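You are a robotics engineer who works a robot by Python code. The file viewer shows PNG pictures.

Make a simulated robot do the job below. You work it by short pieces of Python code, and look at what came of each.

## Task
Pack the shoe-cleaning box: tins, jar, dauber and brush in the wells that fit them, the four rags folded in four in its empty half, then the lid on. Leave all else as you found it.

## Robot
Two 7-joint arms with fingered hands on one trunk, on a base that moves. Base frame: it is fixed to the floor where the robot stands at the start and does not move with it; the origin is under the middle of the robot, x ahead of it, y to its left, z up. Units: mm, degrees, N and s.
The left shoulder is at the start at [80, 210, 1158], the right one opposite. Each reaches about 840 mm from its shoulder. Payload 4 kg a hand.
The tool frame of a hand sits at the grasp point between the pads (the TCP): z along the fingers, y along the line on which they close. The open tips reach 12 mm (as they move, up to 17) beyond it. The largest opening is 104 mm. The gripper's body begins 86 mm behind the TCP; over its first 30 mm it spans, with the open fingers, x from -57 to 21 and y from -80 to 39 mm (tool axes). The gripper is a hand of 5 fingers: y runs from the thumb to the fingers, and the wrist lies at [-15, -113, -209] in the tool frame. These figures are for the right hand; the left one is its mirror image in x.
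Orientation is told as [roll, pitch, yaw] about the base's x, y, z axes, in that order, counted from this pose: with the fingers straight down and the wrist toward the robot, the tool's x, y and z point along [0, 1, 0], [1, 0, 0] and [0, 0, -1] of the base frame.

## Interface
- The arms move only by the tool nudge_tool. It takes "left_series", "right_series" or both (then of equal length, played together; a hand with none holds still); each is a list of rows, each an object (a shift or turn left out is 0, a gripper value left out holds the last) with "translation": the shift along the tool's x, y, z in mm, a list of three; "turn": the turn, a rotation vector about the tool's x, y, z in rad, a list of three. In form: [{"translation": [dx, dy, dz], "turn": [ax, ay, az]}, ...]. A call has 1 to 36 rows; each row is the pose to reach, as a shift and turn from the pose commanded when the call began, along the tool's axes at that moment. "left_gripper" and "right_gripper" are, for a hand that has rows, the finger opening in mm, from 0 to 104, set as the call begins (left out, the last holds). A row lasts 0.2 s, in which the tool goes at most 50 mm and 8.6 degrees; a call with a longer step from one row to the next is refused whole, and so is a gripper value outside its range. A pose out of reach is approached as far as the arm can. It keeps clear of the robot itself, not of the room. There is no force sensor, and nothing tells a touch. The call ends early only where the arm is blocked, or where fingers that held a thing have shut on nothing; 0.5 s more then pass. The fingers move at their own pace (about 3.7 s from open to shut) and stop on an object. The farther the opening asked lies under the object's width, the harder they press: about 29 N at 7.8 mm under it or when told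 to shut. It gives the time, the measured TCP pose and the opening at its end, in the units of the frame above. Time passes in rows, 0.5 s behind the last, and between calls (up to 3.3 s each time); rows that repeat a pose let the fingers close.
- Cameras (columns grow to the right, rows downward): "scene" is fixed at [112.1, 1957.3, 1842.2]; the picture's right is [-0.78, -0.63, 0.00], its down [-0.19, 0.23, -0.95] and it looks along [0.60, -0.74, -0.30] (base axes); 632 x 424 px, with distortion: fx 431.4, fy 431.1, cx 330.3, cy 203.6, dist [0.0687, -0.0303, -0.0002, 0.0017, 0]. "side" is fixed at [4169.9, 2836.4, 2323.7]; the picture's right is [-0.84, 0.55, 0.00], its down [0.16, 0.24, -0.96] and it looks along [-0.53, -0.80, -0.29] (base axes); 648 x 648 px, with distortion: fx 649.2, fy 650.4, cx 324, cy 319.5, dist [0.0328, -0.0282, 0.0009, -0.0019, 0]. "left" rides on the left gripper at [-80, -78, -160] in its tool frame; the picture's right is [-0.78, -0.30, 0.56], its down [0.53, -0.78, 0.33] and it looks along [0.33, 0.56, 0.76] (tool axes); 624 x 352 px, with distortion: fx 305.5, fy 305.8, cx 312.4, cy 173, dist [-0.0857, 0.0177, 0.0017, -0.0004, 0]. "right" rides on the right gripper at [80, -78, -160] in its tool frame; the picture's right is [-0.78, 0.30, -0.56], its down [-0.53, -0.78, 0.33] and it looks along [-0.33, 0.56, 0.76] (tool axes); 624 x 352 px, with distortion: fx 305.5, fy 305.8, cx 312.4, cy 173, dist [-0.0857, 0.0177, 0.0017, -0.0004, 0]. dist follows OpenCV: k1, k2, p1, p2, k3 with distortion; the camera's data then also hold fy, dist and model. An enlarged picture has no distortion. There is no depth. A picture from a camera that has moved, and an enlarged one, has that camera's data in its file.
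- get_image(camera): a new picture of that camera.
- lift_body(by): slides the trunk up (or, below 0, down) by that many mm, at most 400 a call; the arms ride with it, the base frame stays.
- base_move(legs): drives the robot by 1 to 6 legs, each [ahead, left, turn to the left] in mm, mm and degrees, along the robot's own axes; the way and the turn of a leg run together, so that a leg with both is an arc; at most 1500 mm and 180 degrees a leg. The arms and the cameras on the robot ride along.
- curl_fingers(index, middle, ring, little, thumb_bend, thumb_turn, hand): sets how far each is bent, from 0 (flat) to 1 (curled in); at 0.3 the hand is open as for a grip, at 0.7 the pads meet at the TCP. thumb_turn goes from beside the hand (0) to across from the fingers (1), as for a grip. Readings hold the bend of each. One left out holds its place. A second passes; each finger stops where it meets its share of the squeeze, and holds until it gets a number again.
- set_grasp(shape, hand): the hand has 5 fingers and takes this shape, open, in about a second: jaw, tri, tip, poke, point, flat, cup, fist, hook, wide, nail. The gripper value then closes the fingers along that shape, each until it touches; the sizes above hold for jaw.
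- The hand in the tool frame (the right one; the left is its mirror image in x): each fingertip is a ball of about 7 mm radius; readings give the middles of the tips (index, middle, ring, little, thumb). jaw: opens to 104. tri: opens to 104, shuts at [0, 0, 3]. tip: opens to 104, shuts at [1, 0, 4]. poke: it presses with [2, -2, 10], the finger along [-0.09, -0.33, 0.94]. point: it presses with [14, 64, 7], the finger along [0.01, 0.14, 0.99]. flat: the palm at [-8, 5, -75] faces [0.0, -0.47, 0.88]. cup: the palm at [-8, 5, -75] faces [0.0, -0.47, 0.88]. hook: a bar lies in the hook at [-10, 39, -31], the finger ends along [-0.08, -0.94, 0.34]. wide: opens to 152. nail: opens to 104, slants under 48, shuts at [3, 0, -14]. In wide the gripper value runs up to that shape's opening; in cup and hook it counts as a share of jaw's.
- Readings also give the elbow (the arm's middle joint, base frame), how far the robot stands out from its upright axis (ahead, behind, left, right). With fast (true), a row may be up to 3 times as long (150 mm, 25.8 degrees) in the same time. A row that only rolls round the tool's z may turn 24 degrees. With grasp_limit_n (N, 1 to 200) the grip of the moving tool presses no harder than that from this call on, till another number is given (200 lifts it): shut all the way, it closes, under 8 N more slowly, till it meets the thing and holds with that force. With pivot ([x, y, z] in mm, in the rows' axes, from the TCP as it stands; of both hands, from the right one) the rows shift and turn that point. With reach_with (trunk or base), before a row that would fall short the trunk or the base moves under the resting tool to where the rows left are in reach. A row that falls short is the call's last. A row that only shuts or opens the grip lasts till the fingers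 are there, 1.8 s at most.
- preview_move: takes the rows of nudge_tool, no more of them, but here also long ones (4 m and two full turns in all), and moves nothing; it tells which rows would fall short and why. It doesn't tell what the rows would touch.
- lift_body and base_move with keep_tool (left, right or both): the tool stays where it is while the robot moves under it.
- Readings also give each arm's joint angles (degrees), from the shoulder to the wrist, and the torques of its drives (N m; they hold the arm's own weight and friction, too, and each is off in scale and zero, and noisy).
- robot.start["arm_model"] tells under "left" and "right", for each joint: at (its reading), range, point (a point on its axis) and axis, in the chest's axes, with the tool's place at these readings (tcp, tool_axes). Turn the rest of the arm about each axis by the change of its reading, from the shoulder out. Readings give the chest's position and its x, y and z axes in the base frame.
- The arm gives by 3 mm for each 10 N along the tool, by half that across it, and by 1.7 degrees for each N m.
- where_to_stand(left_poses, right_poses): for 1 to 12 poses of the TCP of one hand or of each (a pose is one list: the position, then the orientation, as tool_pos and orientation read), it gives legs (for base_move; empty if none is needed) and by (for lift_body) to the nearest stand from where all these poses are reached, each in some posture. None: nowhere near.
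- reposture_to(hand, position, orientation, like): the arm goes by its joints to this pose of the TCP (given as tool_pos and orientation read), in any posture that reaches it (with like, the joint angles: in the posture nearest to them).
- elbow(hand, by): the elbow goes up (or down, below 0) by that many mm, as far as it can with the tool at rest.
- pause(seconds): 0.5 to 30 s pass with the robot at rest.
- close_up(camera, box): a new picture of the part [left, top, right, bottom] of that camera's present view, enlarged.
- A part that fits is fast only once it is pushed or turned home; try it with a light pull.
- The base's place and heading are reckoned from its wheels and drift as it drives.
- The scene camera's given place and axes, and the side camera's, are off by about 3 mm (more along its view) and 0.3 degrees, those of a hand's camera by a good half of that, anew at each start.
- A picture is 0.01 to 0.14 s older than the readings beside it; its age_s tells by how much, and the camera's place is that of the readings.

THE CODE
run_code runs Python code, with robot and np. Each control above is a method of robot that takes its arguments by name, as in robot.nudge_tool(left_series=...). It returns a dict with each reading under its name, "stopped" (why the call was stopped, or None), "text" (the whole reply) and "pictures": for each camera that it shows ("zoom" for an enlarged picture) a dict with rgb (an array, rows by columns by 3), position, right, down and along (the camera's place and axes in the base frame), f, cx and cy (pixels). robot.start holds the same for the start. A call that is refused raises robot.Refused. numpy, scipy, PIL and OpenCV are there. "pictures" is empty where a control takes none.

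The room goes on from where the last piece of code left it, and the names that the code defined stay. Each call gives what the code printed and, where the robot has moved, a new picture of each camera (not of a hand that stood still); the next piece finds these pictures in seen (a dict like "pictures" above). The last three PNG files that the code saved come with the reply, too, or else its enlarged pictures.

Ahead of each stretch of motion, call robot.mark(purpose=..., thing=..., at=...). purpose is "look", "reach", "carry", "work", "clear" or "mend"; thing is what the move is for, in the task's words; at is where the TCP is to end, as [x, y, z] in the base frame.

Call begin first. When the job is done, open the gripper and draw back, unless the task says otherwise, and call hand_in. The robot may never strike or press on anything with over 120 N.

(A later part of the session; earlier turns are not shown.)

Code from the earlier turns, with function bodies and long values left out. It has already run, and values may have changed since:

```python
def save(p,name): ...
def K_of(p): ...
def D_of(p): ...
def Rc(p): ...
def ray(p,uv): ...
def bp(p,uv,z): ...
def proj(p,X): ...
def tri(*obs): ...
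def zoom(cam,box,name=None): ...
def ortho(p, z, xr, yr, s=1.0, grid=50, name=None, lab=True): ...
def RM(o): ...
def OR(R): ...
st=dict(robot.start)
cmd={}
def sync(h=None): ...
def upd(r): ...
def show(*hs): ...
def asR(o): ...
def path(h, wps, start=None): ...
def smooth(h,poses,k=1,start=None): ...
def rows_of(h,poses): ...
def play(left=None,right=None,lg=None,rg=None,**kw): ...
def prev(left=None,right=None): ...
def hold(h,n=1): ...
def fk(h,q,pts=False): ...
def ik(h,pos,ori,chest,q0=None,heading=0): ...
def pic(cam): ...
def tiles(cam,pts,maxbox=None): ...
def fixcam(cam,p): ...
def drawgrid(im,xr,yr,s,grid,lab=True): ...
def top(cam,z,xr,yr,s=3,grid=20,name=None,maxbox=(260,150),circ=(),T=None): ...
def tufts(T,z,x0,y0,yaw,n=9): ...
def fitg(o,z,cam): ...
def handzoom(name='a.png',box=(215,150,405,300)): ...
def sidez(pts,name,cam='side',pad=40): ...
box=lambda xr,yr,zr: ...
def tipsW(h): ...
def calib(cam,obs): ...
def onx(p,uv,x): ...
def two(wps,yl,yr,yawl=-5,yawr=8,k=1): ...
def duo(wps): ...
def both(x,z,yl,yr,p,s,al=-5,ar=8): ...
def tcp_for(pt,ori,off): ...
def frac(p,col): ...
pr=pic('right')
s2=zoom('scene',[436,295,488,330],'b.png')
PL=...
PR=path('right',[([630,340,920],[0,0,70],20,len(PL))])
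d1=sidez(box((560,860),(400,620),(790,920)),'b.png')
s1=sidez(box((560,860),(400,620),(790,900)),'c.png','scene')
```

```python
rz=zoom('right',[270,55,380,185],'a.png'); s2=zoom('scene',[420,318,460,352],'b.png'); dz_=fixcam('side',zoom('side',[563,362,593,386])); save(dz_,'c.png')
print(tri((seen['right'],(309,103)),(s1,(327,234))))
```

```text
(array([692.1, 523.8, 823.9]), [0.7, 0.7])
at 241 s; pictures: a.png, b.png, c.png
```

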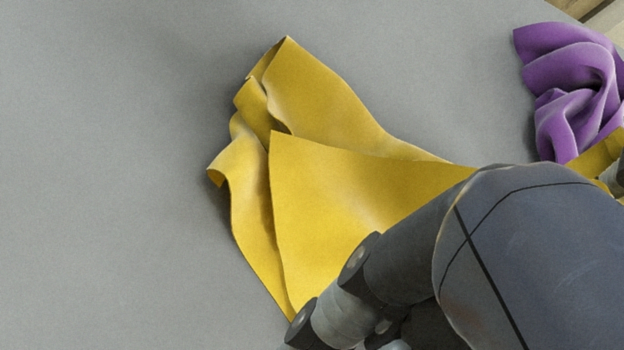

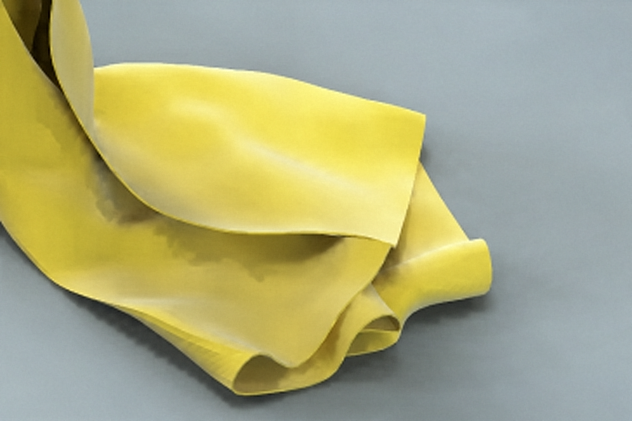

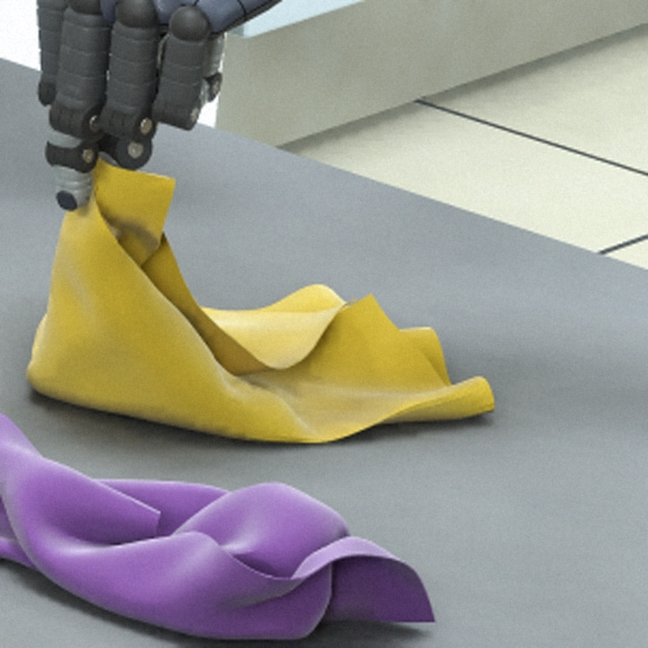

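```python
robot.mark(purpose='reach',thing='yellow rag',at=[708,492,817])
PL=path('left',[([858,508,895],[0,-8,-55],15)])
PR=smooth('right',path('right',[([670,440,905],[0,0,25],22),([700,490,875],[0,0,12],18)]))
prev(left=PL,right=PR)
r=play(left=PL,right=PR,rg=32); show()
rz=zoom('right',[170,130,400,320],'a.png'); s2=zoom('scene',[420,318,460,352],'b.png')
a=top('right',818,(650,780),(420,580),5,10,name='c.png')
```

```text
every row is in reach
left fingertips at the last pose, as now bent (base frame): [[857.0, 506.0, 893.0], [858.0, 522.0, 953.0], [870.0, 534.0, 959.0], [879.0, 542.0, 964.0], [855.0, 517.0, 889.0]]
right fingertips at the last pose, as now bent (base frame): [[724.0, 495.0, 871.0], [698.0, 480.0, 922.0], [698.0, 464.0, 930.0], [699.0, 452.0, 937.0], [674.0, 484.0, 872.0]]
left [857.1, 509.1, 895.2] [-0.2, -7.9, -54.6] w 0.0 q [15.0, 95.3, -146.1, 60.1, 23.5, 21.3, 87.6] elb [599.0, 738.0, 1299.0]
right [699.7, 489.7, 875.0] [0.2, -0.2, 11.9] w 34.4 q [0.7, 26.0, -53.1, 91.6, -3.9, -79.2, 42.9] elb [437.0, 212.0, 980.0]
t 243.6 base [235.6, 437.6, 0.3] chest [239.2, 439.4, 1255.0]
at 244 s; pictures: scene, right, left, side, a.png, b.png, c.png
```

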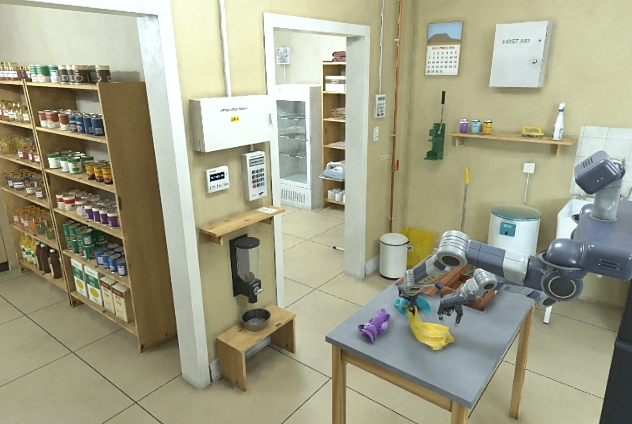

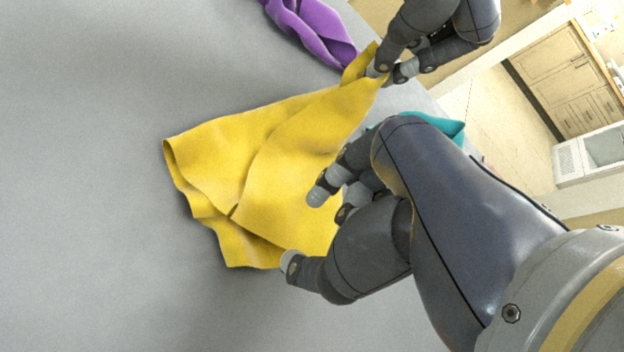

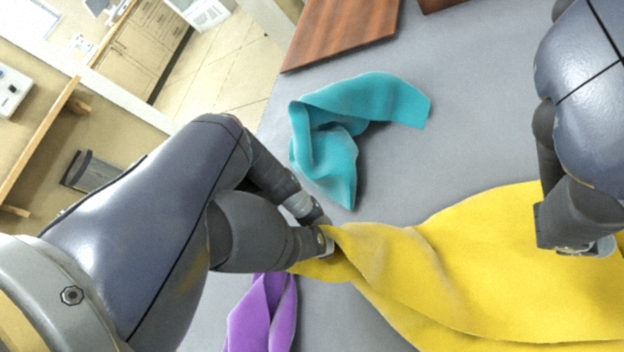

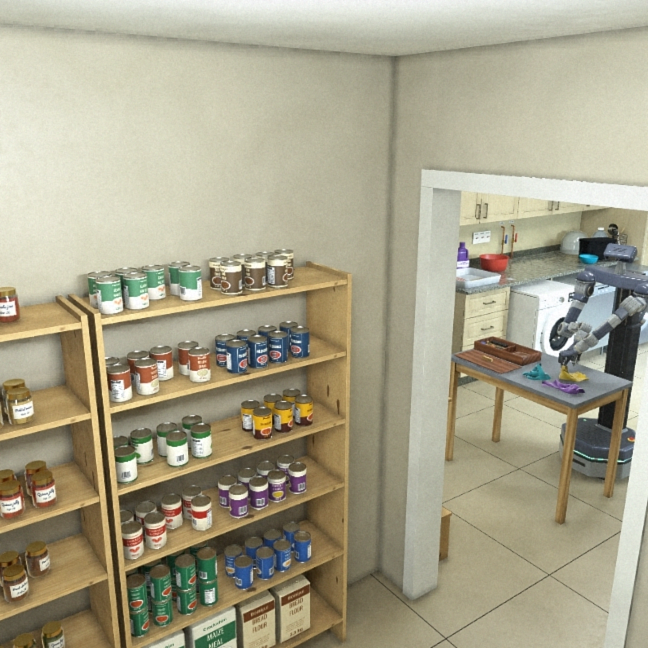

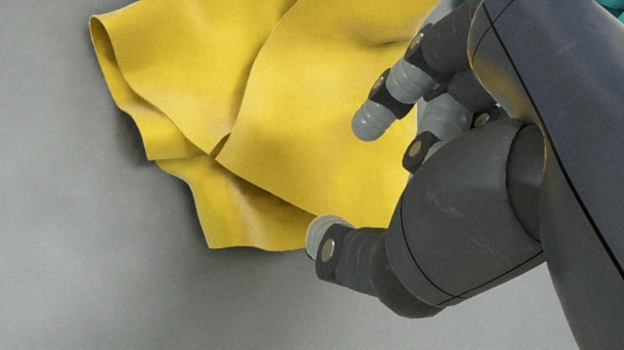

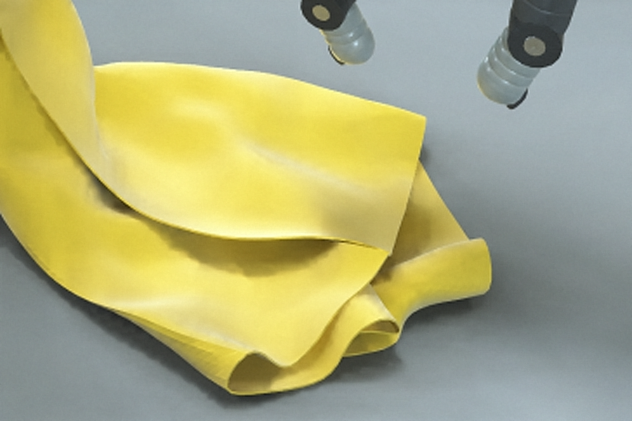

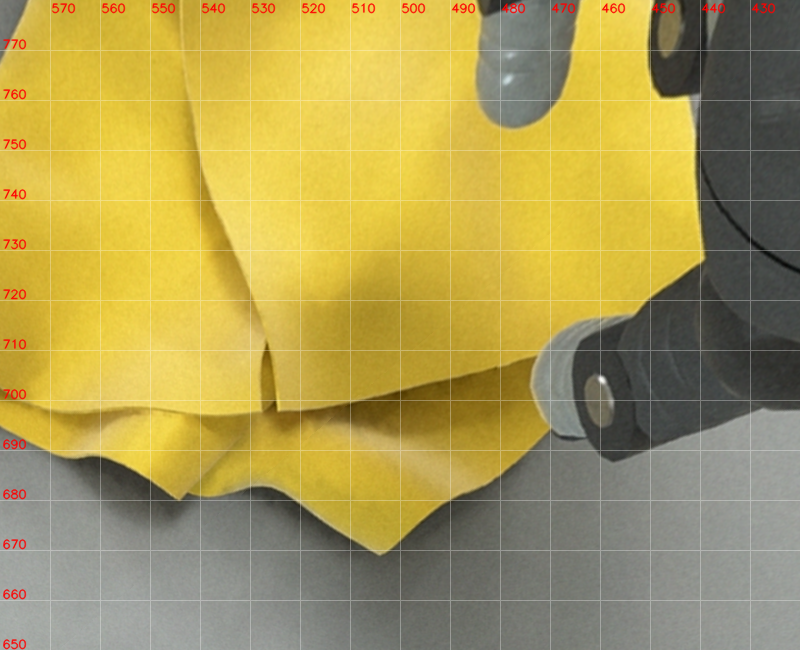

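```python
print('corner',tri((rz,(215,159)),(s2,(392,254))))
print('roll',tri((rz,(208,248)),(s2,(485,240))),tri((rz,(208,248)),(s2,(490,290))))
print('fold',tri((pic('right'),(326,258)),(s2,(425,118))))
def curve_tri(pA,A,pB,B):
    # for each pixel of curve A find the best match on polyline B
    B=np.array(B,float); Bs=np.vstack([np.linspace(B[i],B[i+1],40) for i in range(len(B)-1)])
    dB=ray(pB,Bs); oB=np.array(pB['position']); oA=np.array(pA['position']); out=[]
    for a in A:
        d=ray(pA,a)[0]; n=np.cross(d,dB); e=np.abs(n@(oB-oA))/np.linalg.norm(n,axis=1); k=e.argmin()
        out.append(np.r_[tri((pA,a),(pB,Bs[k]))[0],e[k]])
    return np.array(out)
print(curve_tri(rz,[(215,159),(240,176),(270,193),(310,215)],s2,[(392,254),(405,210),(415,165),(425,118)]))
print(curve_tri(rz,[(232,130),(245,80),(270,35)],s2,[(392,254),(340,240),(280,238),(220,237),(160,222),(110,185)]))
print(curve_tri(rz,[(225,246),(250,246),(280,250),(305,247)],s2,[(485,240),(468,238),(445,205),(418,165)]))
r=upd(robot.elbow(hand='left',by=-170)); show('left')
```

```text
corner (array([694.7, 524.5, 820.2]), [2.2, 2.2])
roll (array([668.5, 505.9, 824.4]), [1.5, 1.5]) (array([670.7, 500.9, 804.1]), [1.9, 1.9])
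fold (array([724.5, 437. , 814.6]), [3.9, 3.9])
[[688.2  527.3  841.6    0.01]
 [693.5  514.2  832.     0.05]
 [699.4  498.5  825.1    0.02]
 [708.1  475.1  815.6    0.  ]]
[[713.3  526.7  816.9    0.01]
 [739.1  536.5  811.8    0.11]
 [768.1  542.   811.1    0.14]]
[[672.7  499.7  820.1    0.03]
 [682.   488.7  810.8    0.02]
 [691.4  474.3  804.2    0.12]
 [700.6  464.2  802.3    0.03]]
left [857.5, 509.0, 894.9] [-0.3, -7.9, -54.6] w 0.0 q [29.6, 64.7, -85.3, 59.9, -89.0, 41.8, 143.3] elb [540.0, 801.0, 1125.0]
t 246.2 base [235.6, 437.6, 0.3] chest [239.3, 439.7, 1254.9]
at 246 s; pictures: scene, side
```

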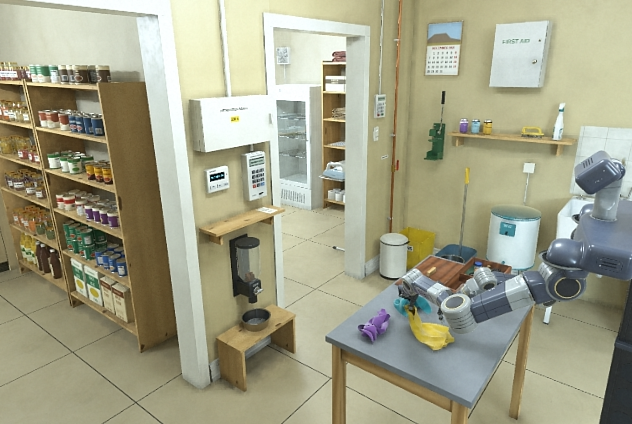

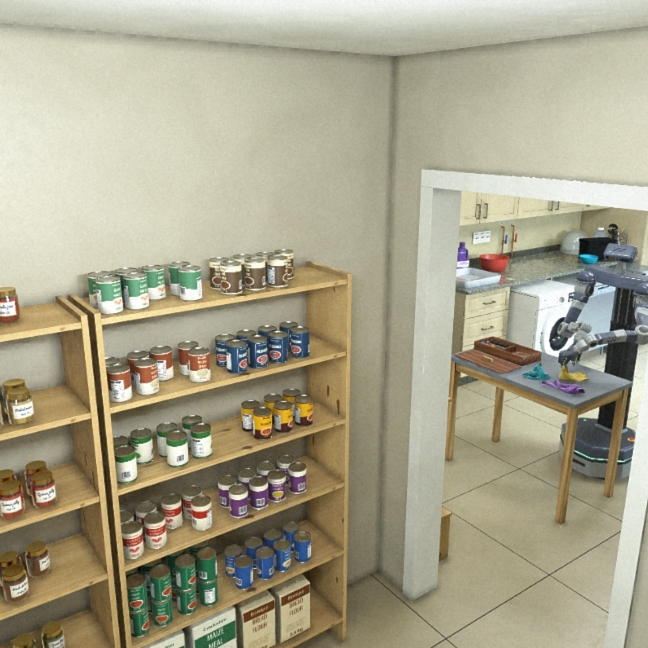

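```python
o=[0,2,14]
r=play(right=smooth('right',path('right',[([715,491,840],o,14),([715,491,815],None,7)]))); show('right'); print(tipsW('right')[[0,4]])
a=zoom('right',[190,130,400,310])['rgb']
r=play(right=hold('right',1),rg=0,grasp_limit_n=12); show('right'); print(st['right_fingertips'])
b=zoom('right',[190,130,400,310])['rgb']
save(np.vstack([a,b]),'a.png'); s2=zoom('scene',[420,312,465,352],'b.png')
```

```text
right [714.7, 490.9, 814.3] [0.1, 2.2, 14.1] w 34.4 q [1.3, 26.0, -54.1, 80.2, -1.4, -68.4, 41.3] elb [437.0, 211.0, 980.0]
t 248.0 base [235.6, 437.6, 0.3] chest [239.3, 439.8, 1254.9]
[[737.04 496.42 808.91]
 [691.93 484.67 812.1 ]]
right [714.8, 490.8, 814.4] [0.1, 2.2, 14.1] w 21.7 q [1.4, 26.0, -54.1, 80.2, -1.4, -68.4, 41.3] elb [437.0, 211.0, 980.0]
t 248.7 base [235.6, 437.6, 0.3] chest [239.3, 439.8, 1254.9]
[[0.6, 14.5, 2.6], [-9.3, -4.9, -47.8], [-25.5, -7.2, -56.7], [-35.6, -8.1, -63.1], [0.4, -12.5, 1.9]]
at 249 s; pictures: scene, right, side, a.png, b.png
```

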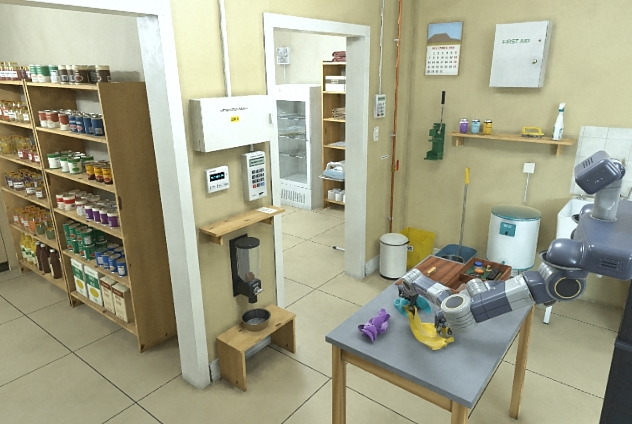

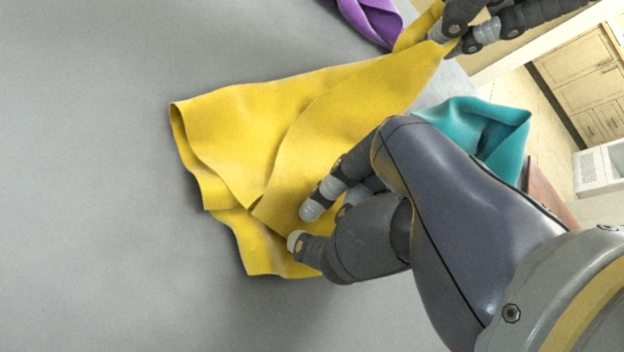

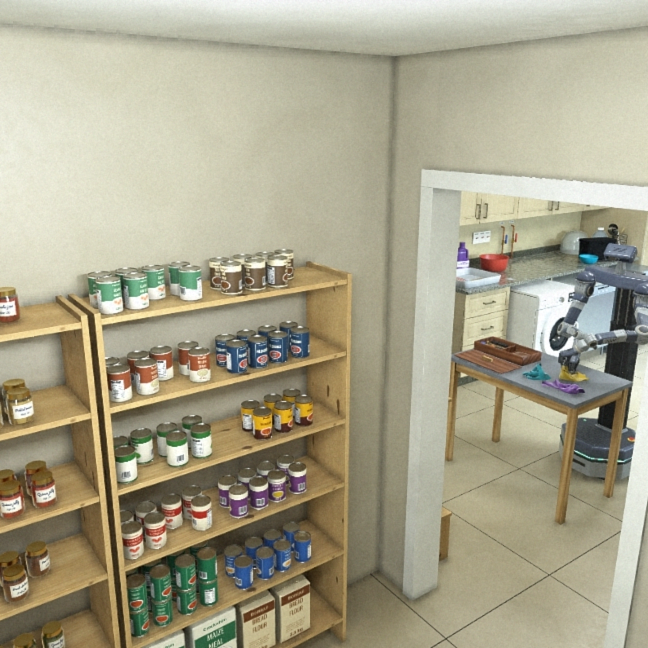

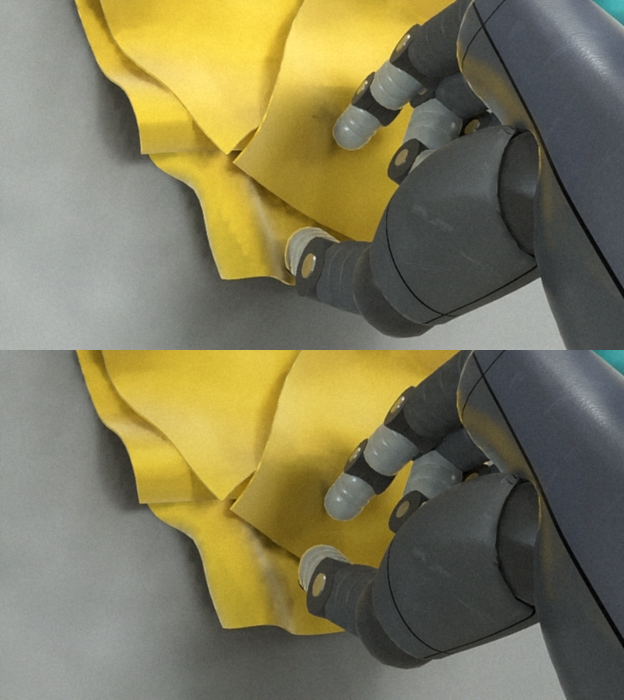

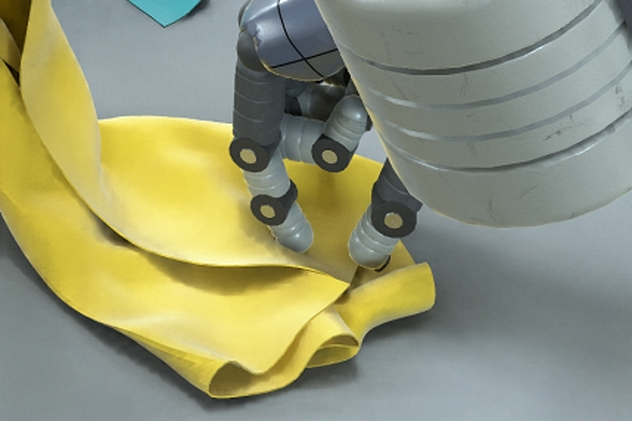

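```python
b=zoom('right',[210,150,380,300],'a.png'); s2=zoom('scene',[430,318,462,346],'b.png'); print(robot.get_image(camera='right')['text'][:200])
```

```text
taken
at 249 s; pictures: a.png, b.png
```

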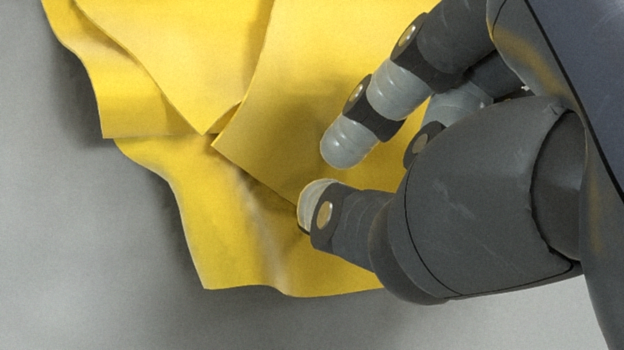

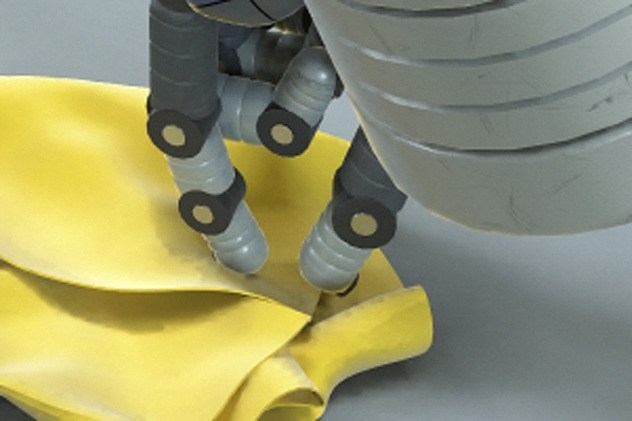

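```python
robot.mark(purpose='mend',thing='yellow rag',at=[730,494,820])
o=[0,-15,14]; offT=[0,-25,3]
r=play(right=path('right',[([713,490,822],[0,-3,14],9),(tcp_for([687,484,811],o,offT),o,6),(tcp_for([687,484,811],o,offT),o,6,2)]),rg=34); show('right'); print(tipsW('right')[[0,4]])
rz=zoom('right',[210,150,380,300],'a.png'); s2=zoom('scene',[430,318,462,346],'b.png')
```

```text
right [709.9, 489.3, 820.2] [0.0, -14.9, 14.1] w 29.8 q [8.6, 11.0, -57.6, 87.2, -25.7, -52.4, 46.6] elb [360.0, 206.0, 959.0]
t 250.4 base [235.6, 437.6, 0.3] chest [239.1, 439.7, 1254.9]
[[733.09 495.23 822.02]
 [687.48 483.77 810.54]]
at 251 s; pictures: scene, right, side, a.png, b.png
```

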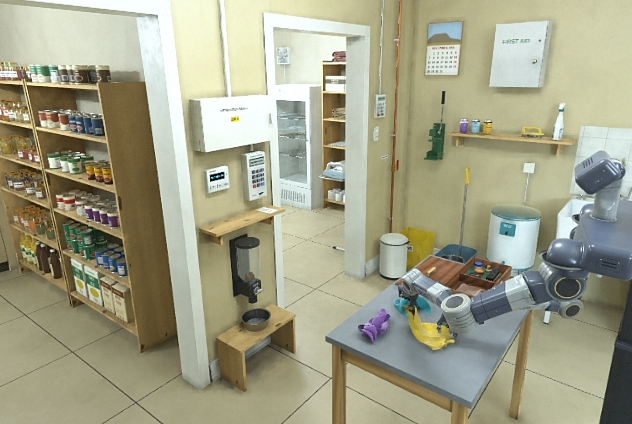

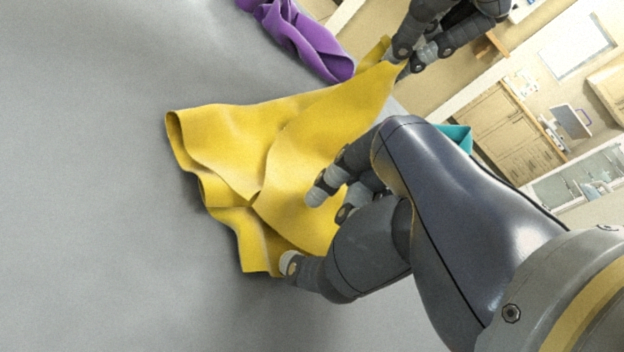

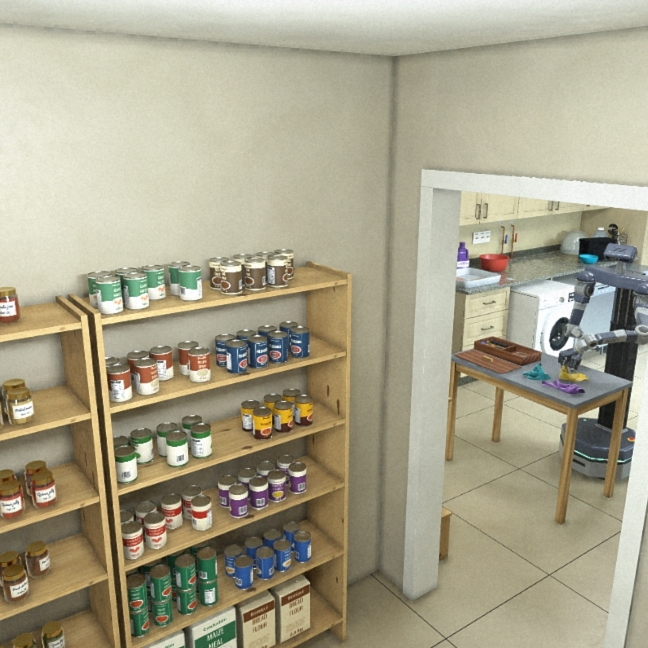

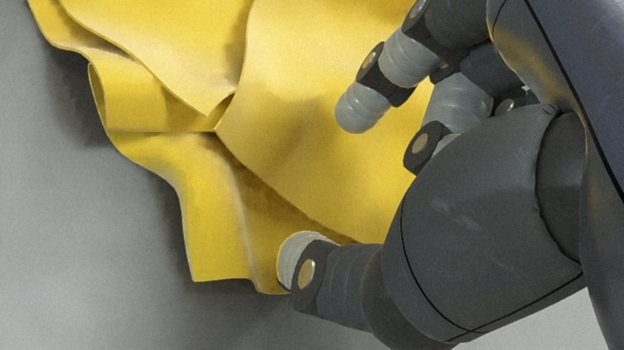

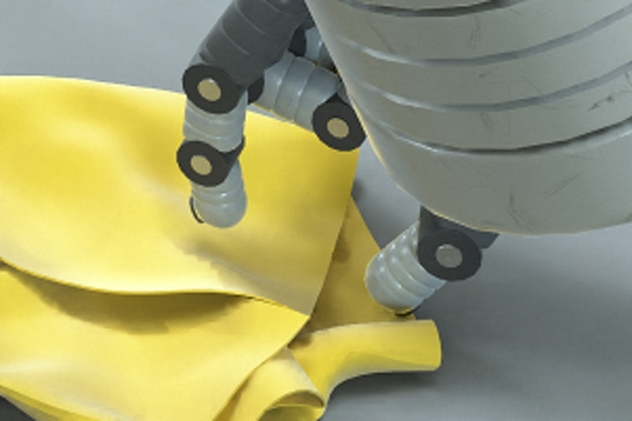

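```python
robot.mark(purpose='mend',thing='yellow rag',at=[737,447,812])
o=[0,-1,80]
PR=smooth('right',path('right',[([712,485,845],[0,-10,25],12),([734,447,858],o,15),([734,447,845],o,12)]))
prev(right=PR)
r=play(right=PR); show('right')
a=top('right',808,(680,800),(390,520),5,10,name='a.png')
```

```text
every row is in reach
right fingertips at the last pose, as now bent (base frame): [[738.0, 471.0, 842.0], [742.0, 441.0, 892.0], [757.0, 435.0, 901.0], [768.0, 432.0, 907.0], [729.0, 422.0, 842.0]]
right [734.1, 446.8, 845.1] [0.3, -1.0, 79.9] w 30.0 q [20.7, 41.2, -61.2, 70.6, 63.5, -66.6, -49.8] elb [489.0, 146.0, 1023.0]
t 253.4 base [235.6, 437.6, 0.3] chest [239.7, 439.4, 1254.4]
at 253 s; pictures: scene, right, side, a.png
```

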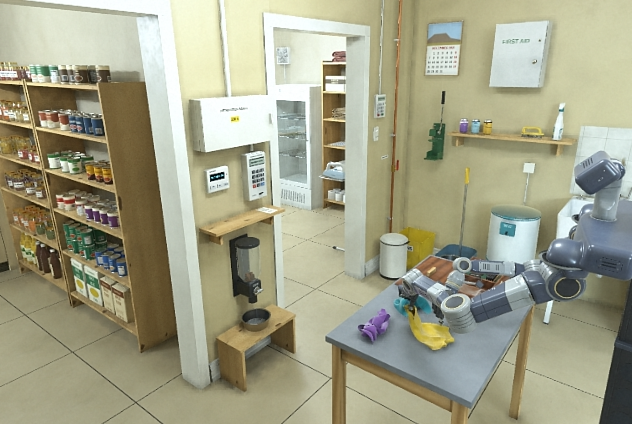

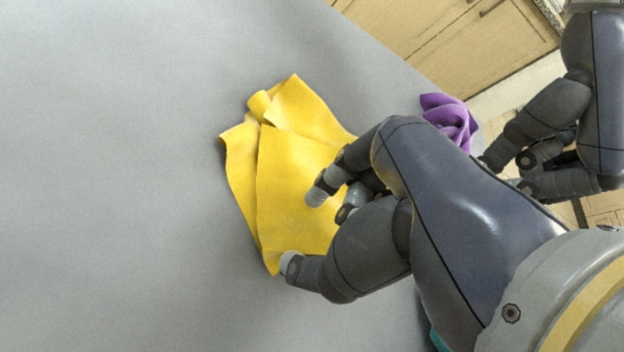

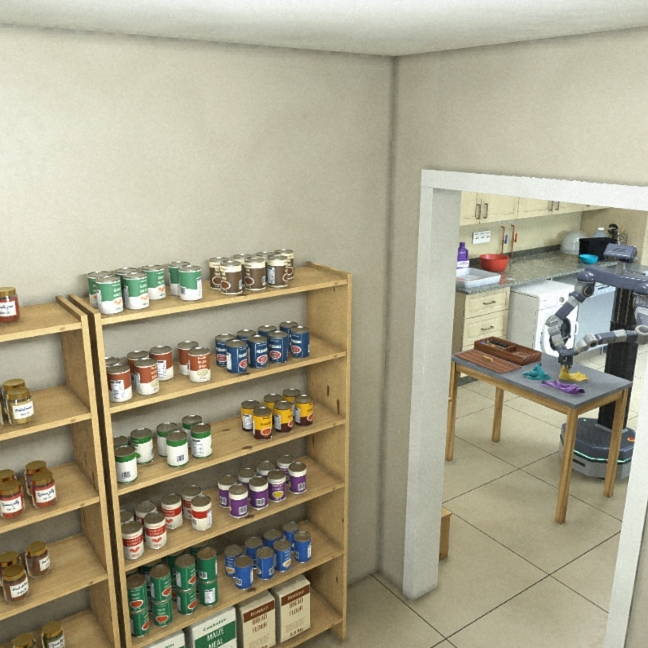

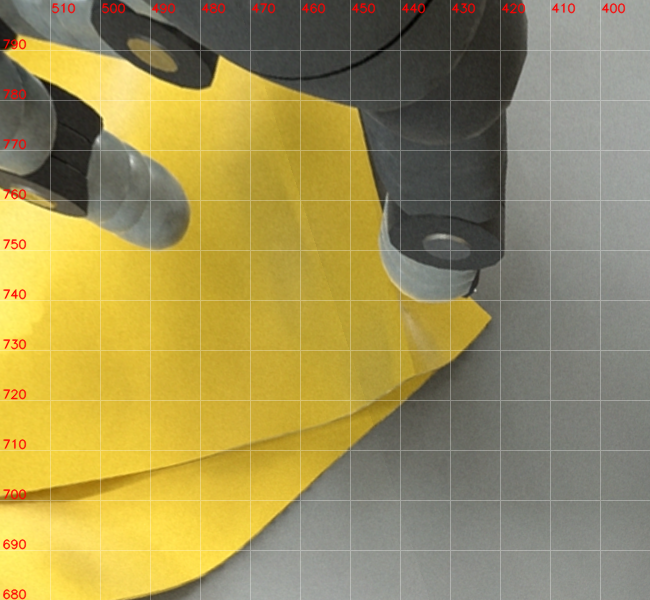

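```python
def shut(left=False,right=False,n=12):
    a=dict(left=hold('left',1) if left else None,right=hold('right',1) if right else None)
    r=play(lg=0 if left else None,rg=0 if right else None,grasp_limit_n=n,**a)
    for _ in range(2):
        if (left and st['left_width']>4) or (right and st['right_width']>4): r=play(**a)
    return r
r=play(right=smooth('right',path('right',[([744,440,825],None,12),([744,440,809.5],None,6)]))); show('right')
shut(right=True); show('right'); print(st['right_fingertips'])
robot.mark(purpose='work',thing='yellow rag',at=[590,620,1060])
PL,PR=duo([([858,512,900],[0,-8,-55],[742,441,828],[0,-1,80],9),([845,535,935],[0,-8,-62],[700,480,890],[0,-1,82],18)])
r=play(left=PL,right=PR); show()
zoom('right',[130,90,420,330],'a.png'); d1=sidez(box((600,880),(400,620),(790,960)),'b.png')
```

```text
right [744.2, 439.4, 812.6] [0.1, -1.0, 79.8] w 30.6 q [19.6, 41.0, -61.6, 63.4, 66.0, -62.4, -55.8] elb [490.0, 150.0, 1022.0]
t 254.8 base [235.6, 437.6, 0.3] chest [238.5, 439.2, 1254.9]
right off by 4.1 [ 0.7 -1.2  3.9]
right [744.7, 438.8, 813.4] [0.1, -0.9, 79.8] w 0.0 q [19.6, 41.1, -61.6, 63.5, 66.0, -62.5, -55.6] elb [490.0, 150.0, 1022.0]
t 257.3 base [235.6, 437.6, 0.3] chest [238.4, 439.1, 1254.7]
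[[1.4, 3.2, 4.1], [-9.2, -3.9, -52.0], [-25.1, -7.0, -59.8], [-35.7, -7.0, -66.0], [-1.5, -10.8, 4.6]]
left [844.3, 536.0, 934.9] [-0.2, -8.0, -61.8] w 0.0 q [34.6, 67.7, -82.3, 63.3, -82.7, 51.2, 134.0] elb [531.0, 823.0, 1138.0]
right [699.7, 479.8, 889.8] [0.2, -0.8, 82.0] w 0.0 q [19.0, 42.1, -62.3, 80.9, 60.7, -71.0, -39.5] elb [495.0, 150.0, 1026.0]
t 259.5 base [235.6, 437.6, 0.3] chest [239.7, 439.4, 1254.6]
at 260 s; pictures: scene, right, left, side, a.png, b.png
```

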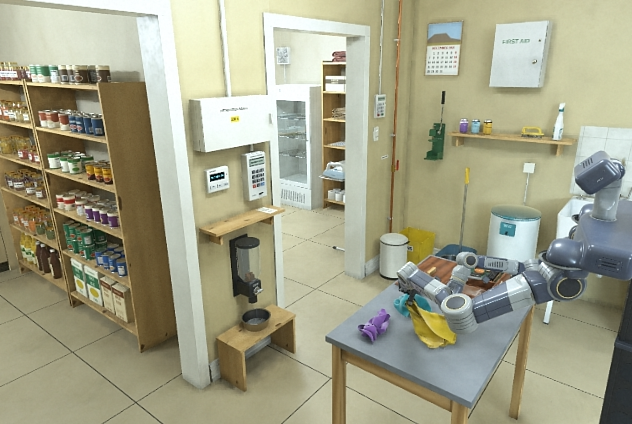

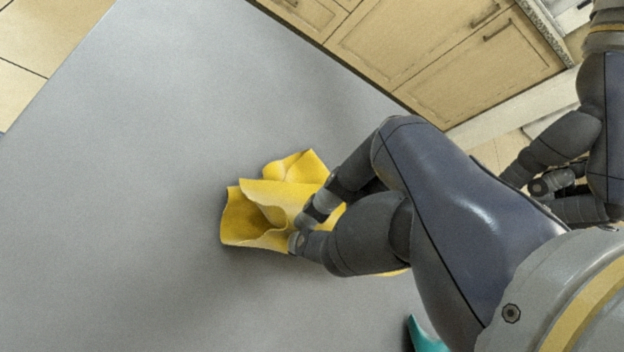

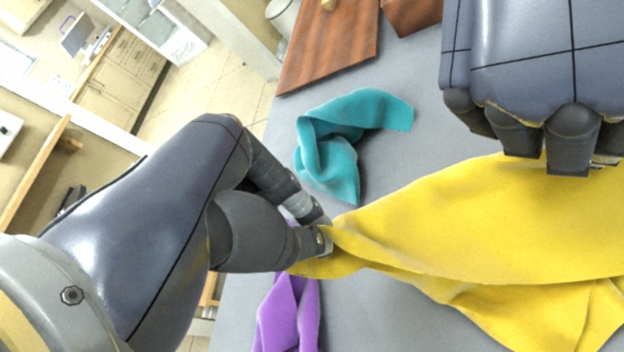

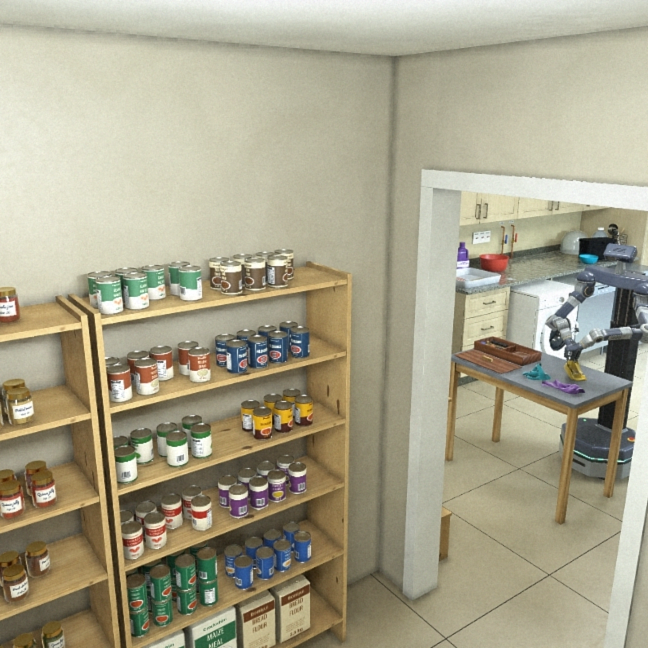

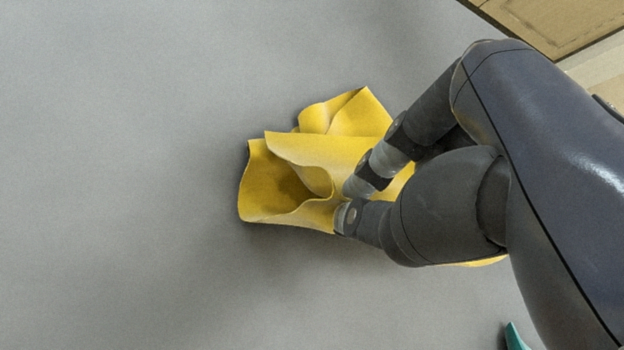

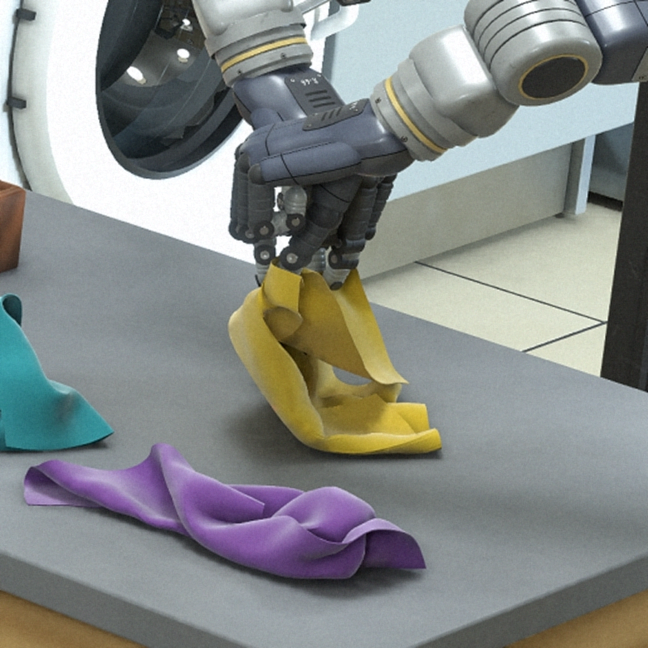

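```python
show('left','right')
print(cmd)
```

```text
left [844.3, 536.0, 934.9] [-0.2, -8.0, -61.8] w 0.0 q [34.6, 67.7, -82.3, 63.3, -82.7, 51.2, 134.0] elb [531.0, 823.0, 1138.0]
right [699.7, 479.8, 889.8] [0.2, -0.8, 82.0] w 0.0 q [19.0, 42.1, -62.3, 80.9, 60.7, -71.0, -39.5] elb [495.0, 150.0, 1026.0]
t 259.5 base [235.6, 437.6, 0.3] chest [239.7, 439.4, 1254.6]
{'left': (array([845., 535., 935.]), array([[ 0.88,  0.46,  0.07],
       [ 0.47, -0.87, -0.12],
       [-0.  ,  0.14, -0.99]])), 'right': (array([700., 480., 890.]), array([[-0.99,  0.14,  0.  ],
       [ 0.14,  0.99,  0.02],
       [-0.  ,  0.02, -1.  ]]))}
at 260 s; pictures: none, as the robot has not moved
```

```python
a=sidez(box((560,1060),(280,760),(800,1000)),'a.png',cam='scene')
b=sidez(box((560,1060),(280,760),(800,1000)),'b.png',cam='side')
l=pic('left'); r=pic('right')
save(np.vstack([l['rgb'],r['rgb']]),'c.png')
```

```text
at 260 s; pictures: a.png, b.png, c.png
```

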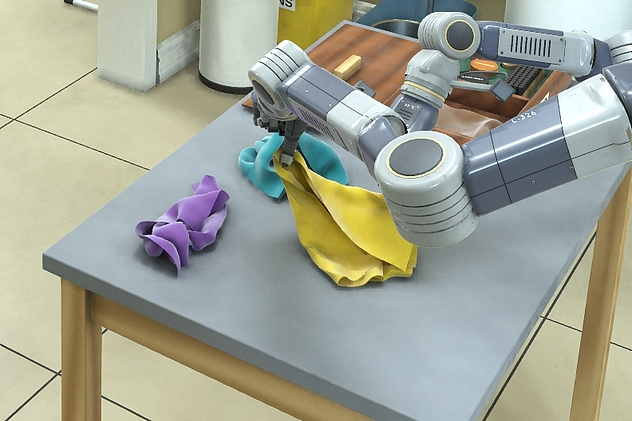

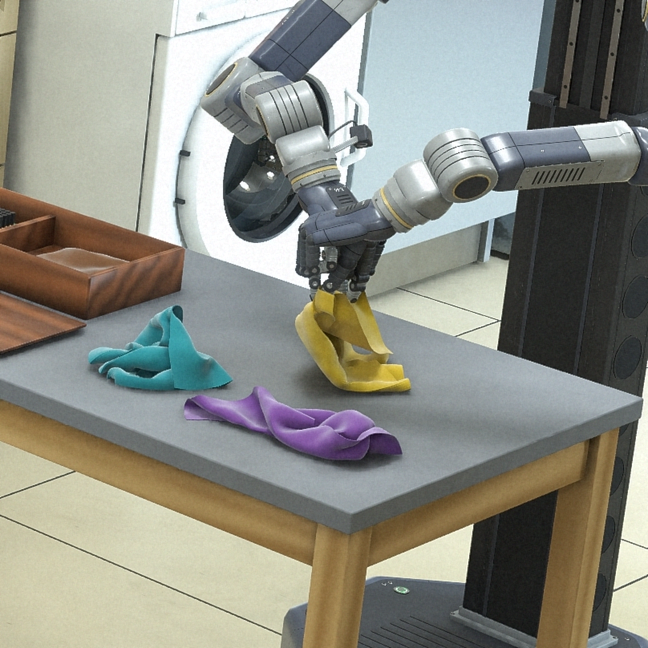

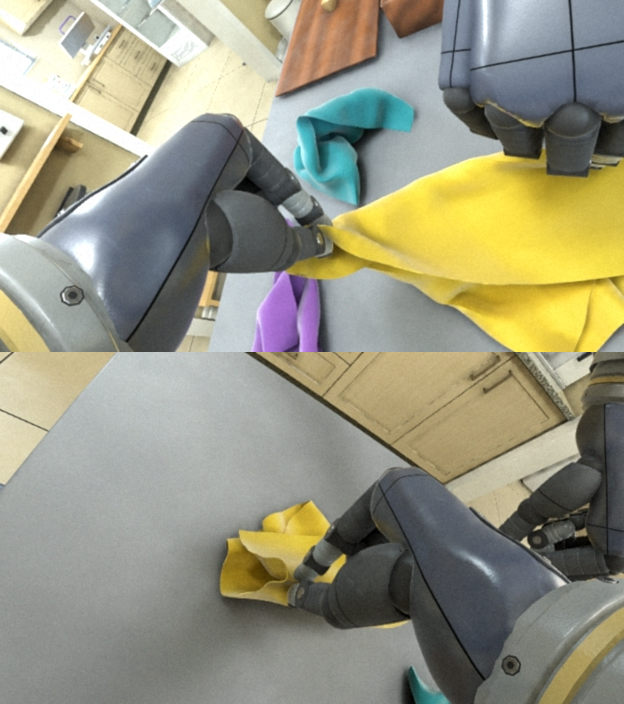

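```python
PL,PR=duo([([830,575,1000],[0,-8,-70],[640,545,985],[0,-5,84],35),
           ([808,620,1070],[0,-8,-80],[595,620,1070],[0,-8,86],35)])
print(len(PL),[round(float(np.linalg.norm(a[0]-b[0]))) for a,b in zip(PL,PR)])
prev(left=PL,right=PR)
```

```text
8 [168, 175, 184, 192, 197, 202, 207, 213]
every row is in reach
left fingertips at the last pose, as now bent (base frame): [[805.0, 619.0, 1067.0], [813.0, 632.0, 1127.0], [829.0, 638.0, 1134.0], [840.0, 642.0, 1139.0], [809.0, 629.0, 1065.0]]
right fingertips at the last pose, as now bent (base frame): [[593.0, 623.0, 1067.0], [603.0, 609.0, 1127.0], [618.0, 605.0, 1134.0], [630.0, 602.0, 1139.0], [595.0, 610.0, 1065.0]]
at 260 s; pictures: scene, side
```

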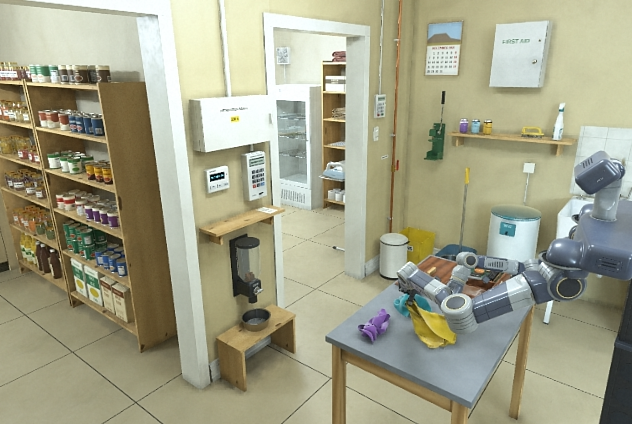

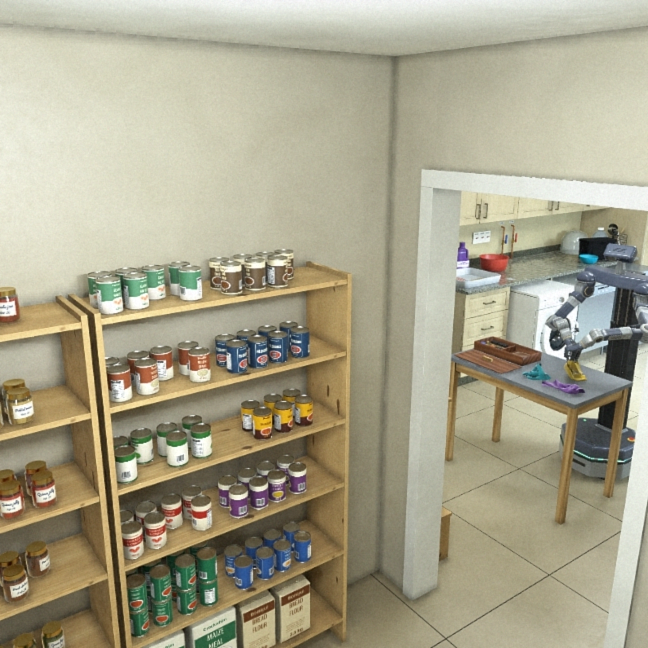

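```python
robot.mark(purpose='work',thing='yellow rag',at=[808,620,1070])
play(left=PL,right=PR)
show()
a=sidez(box((520,900),(450,760),(800,1100)),'a.png',cam='scene')
b=sidez(box((520,900),(450,760),(800,1100)),'b.png',cam='side')
l=pic('left'); r=pic('right')
save(np.vstack([l['rgb'],r['rgb']]),'c.png')
```

```text
left [806.4, 621.3, 1070.4] [-0.1, -8.1, -79.9] w 0.0 q [42.8, 80.6, -72.2, 62.8, -66.8, 79.8, 117.0] elb [517.0, 865.0, 1200.0]
right [595.5, 620.0, 1071.0] [0.1, -7.9, 86.1] w 0.0 q [-3.9, 59.5, -55.0, 95.3, 61.6, -77.9, -5.5] elb [570.0, 231.0, 1093.0]
t 261.8 base [235.6, 437.6, 0.3] chest [239.6, 440.4, 1254.9]
at 262 s; pictures: scene, right, left, side, a.png, b.png, c.png
```

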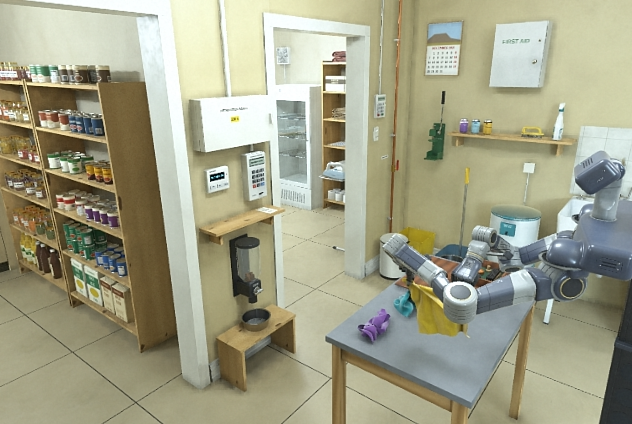

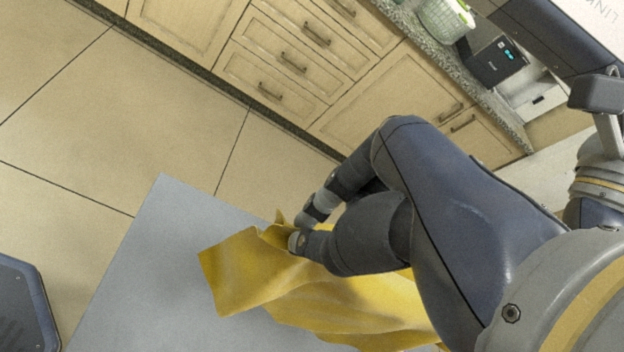

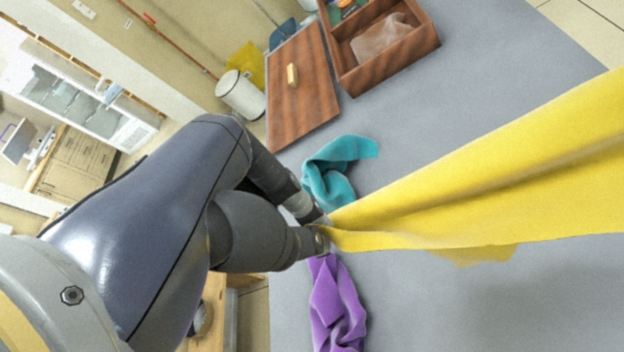

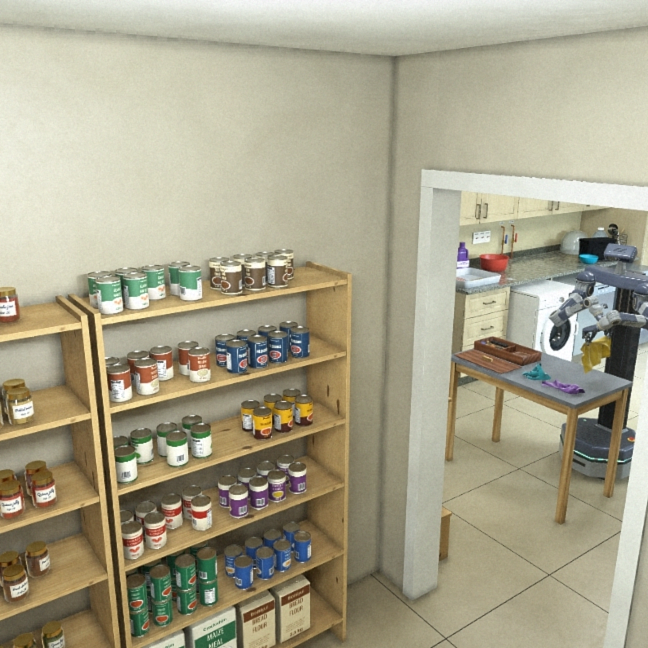

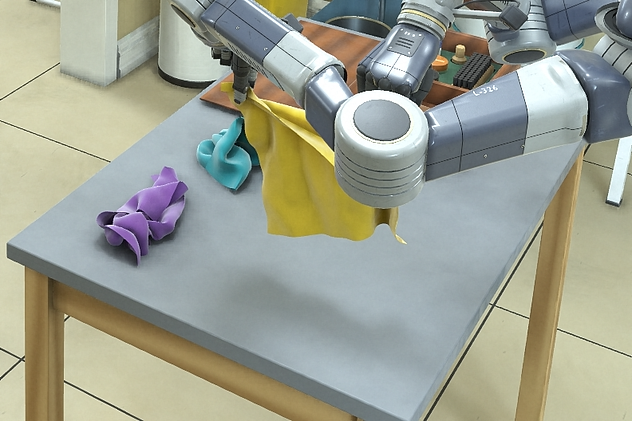

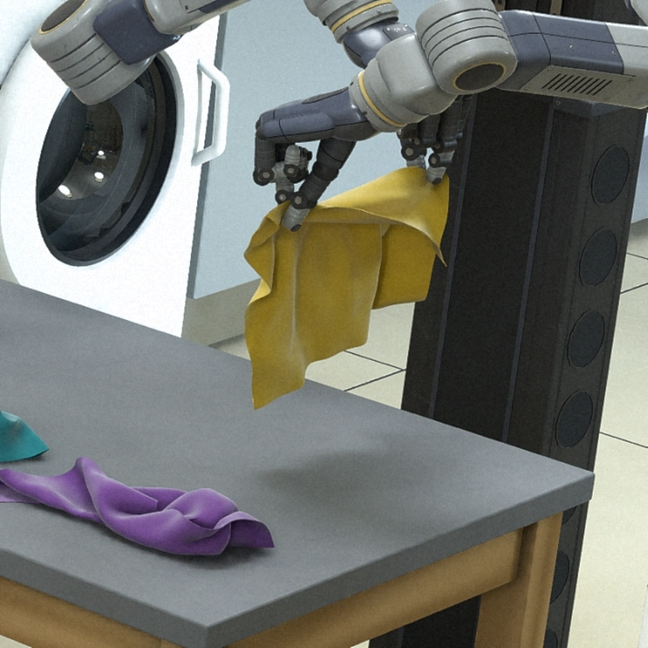

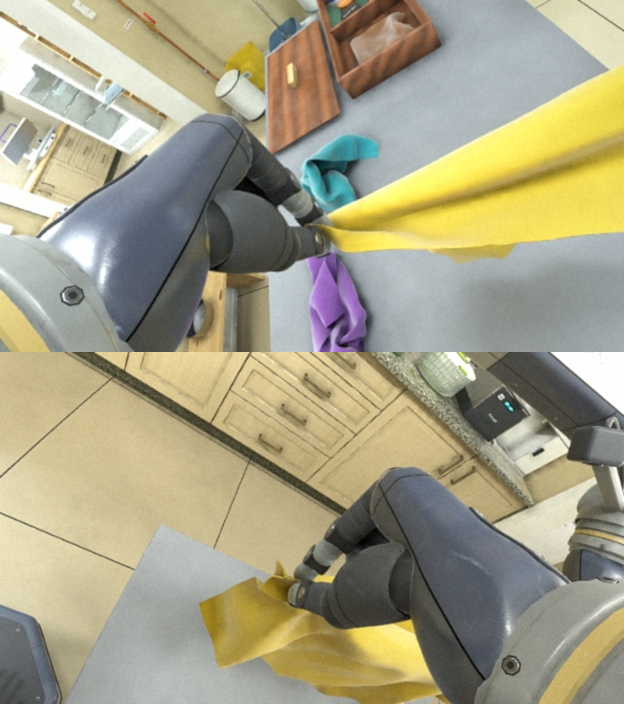

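```python
A=sidez(box((520,860),(560,700),(850,1090)),'a.png',cam='scene')
B=sidez(box((520,860),(560,700),(850,1090)),'b.png',cam='side')
C=zoom('right',(170,180,470,350),'c.png')
```

```text
at 265 s; pictures: a.png, b.png, c.png
```

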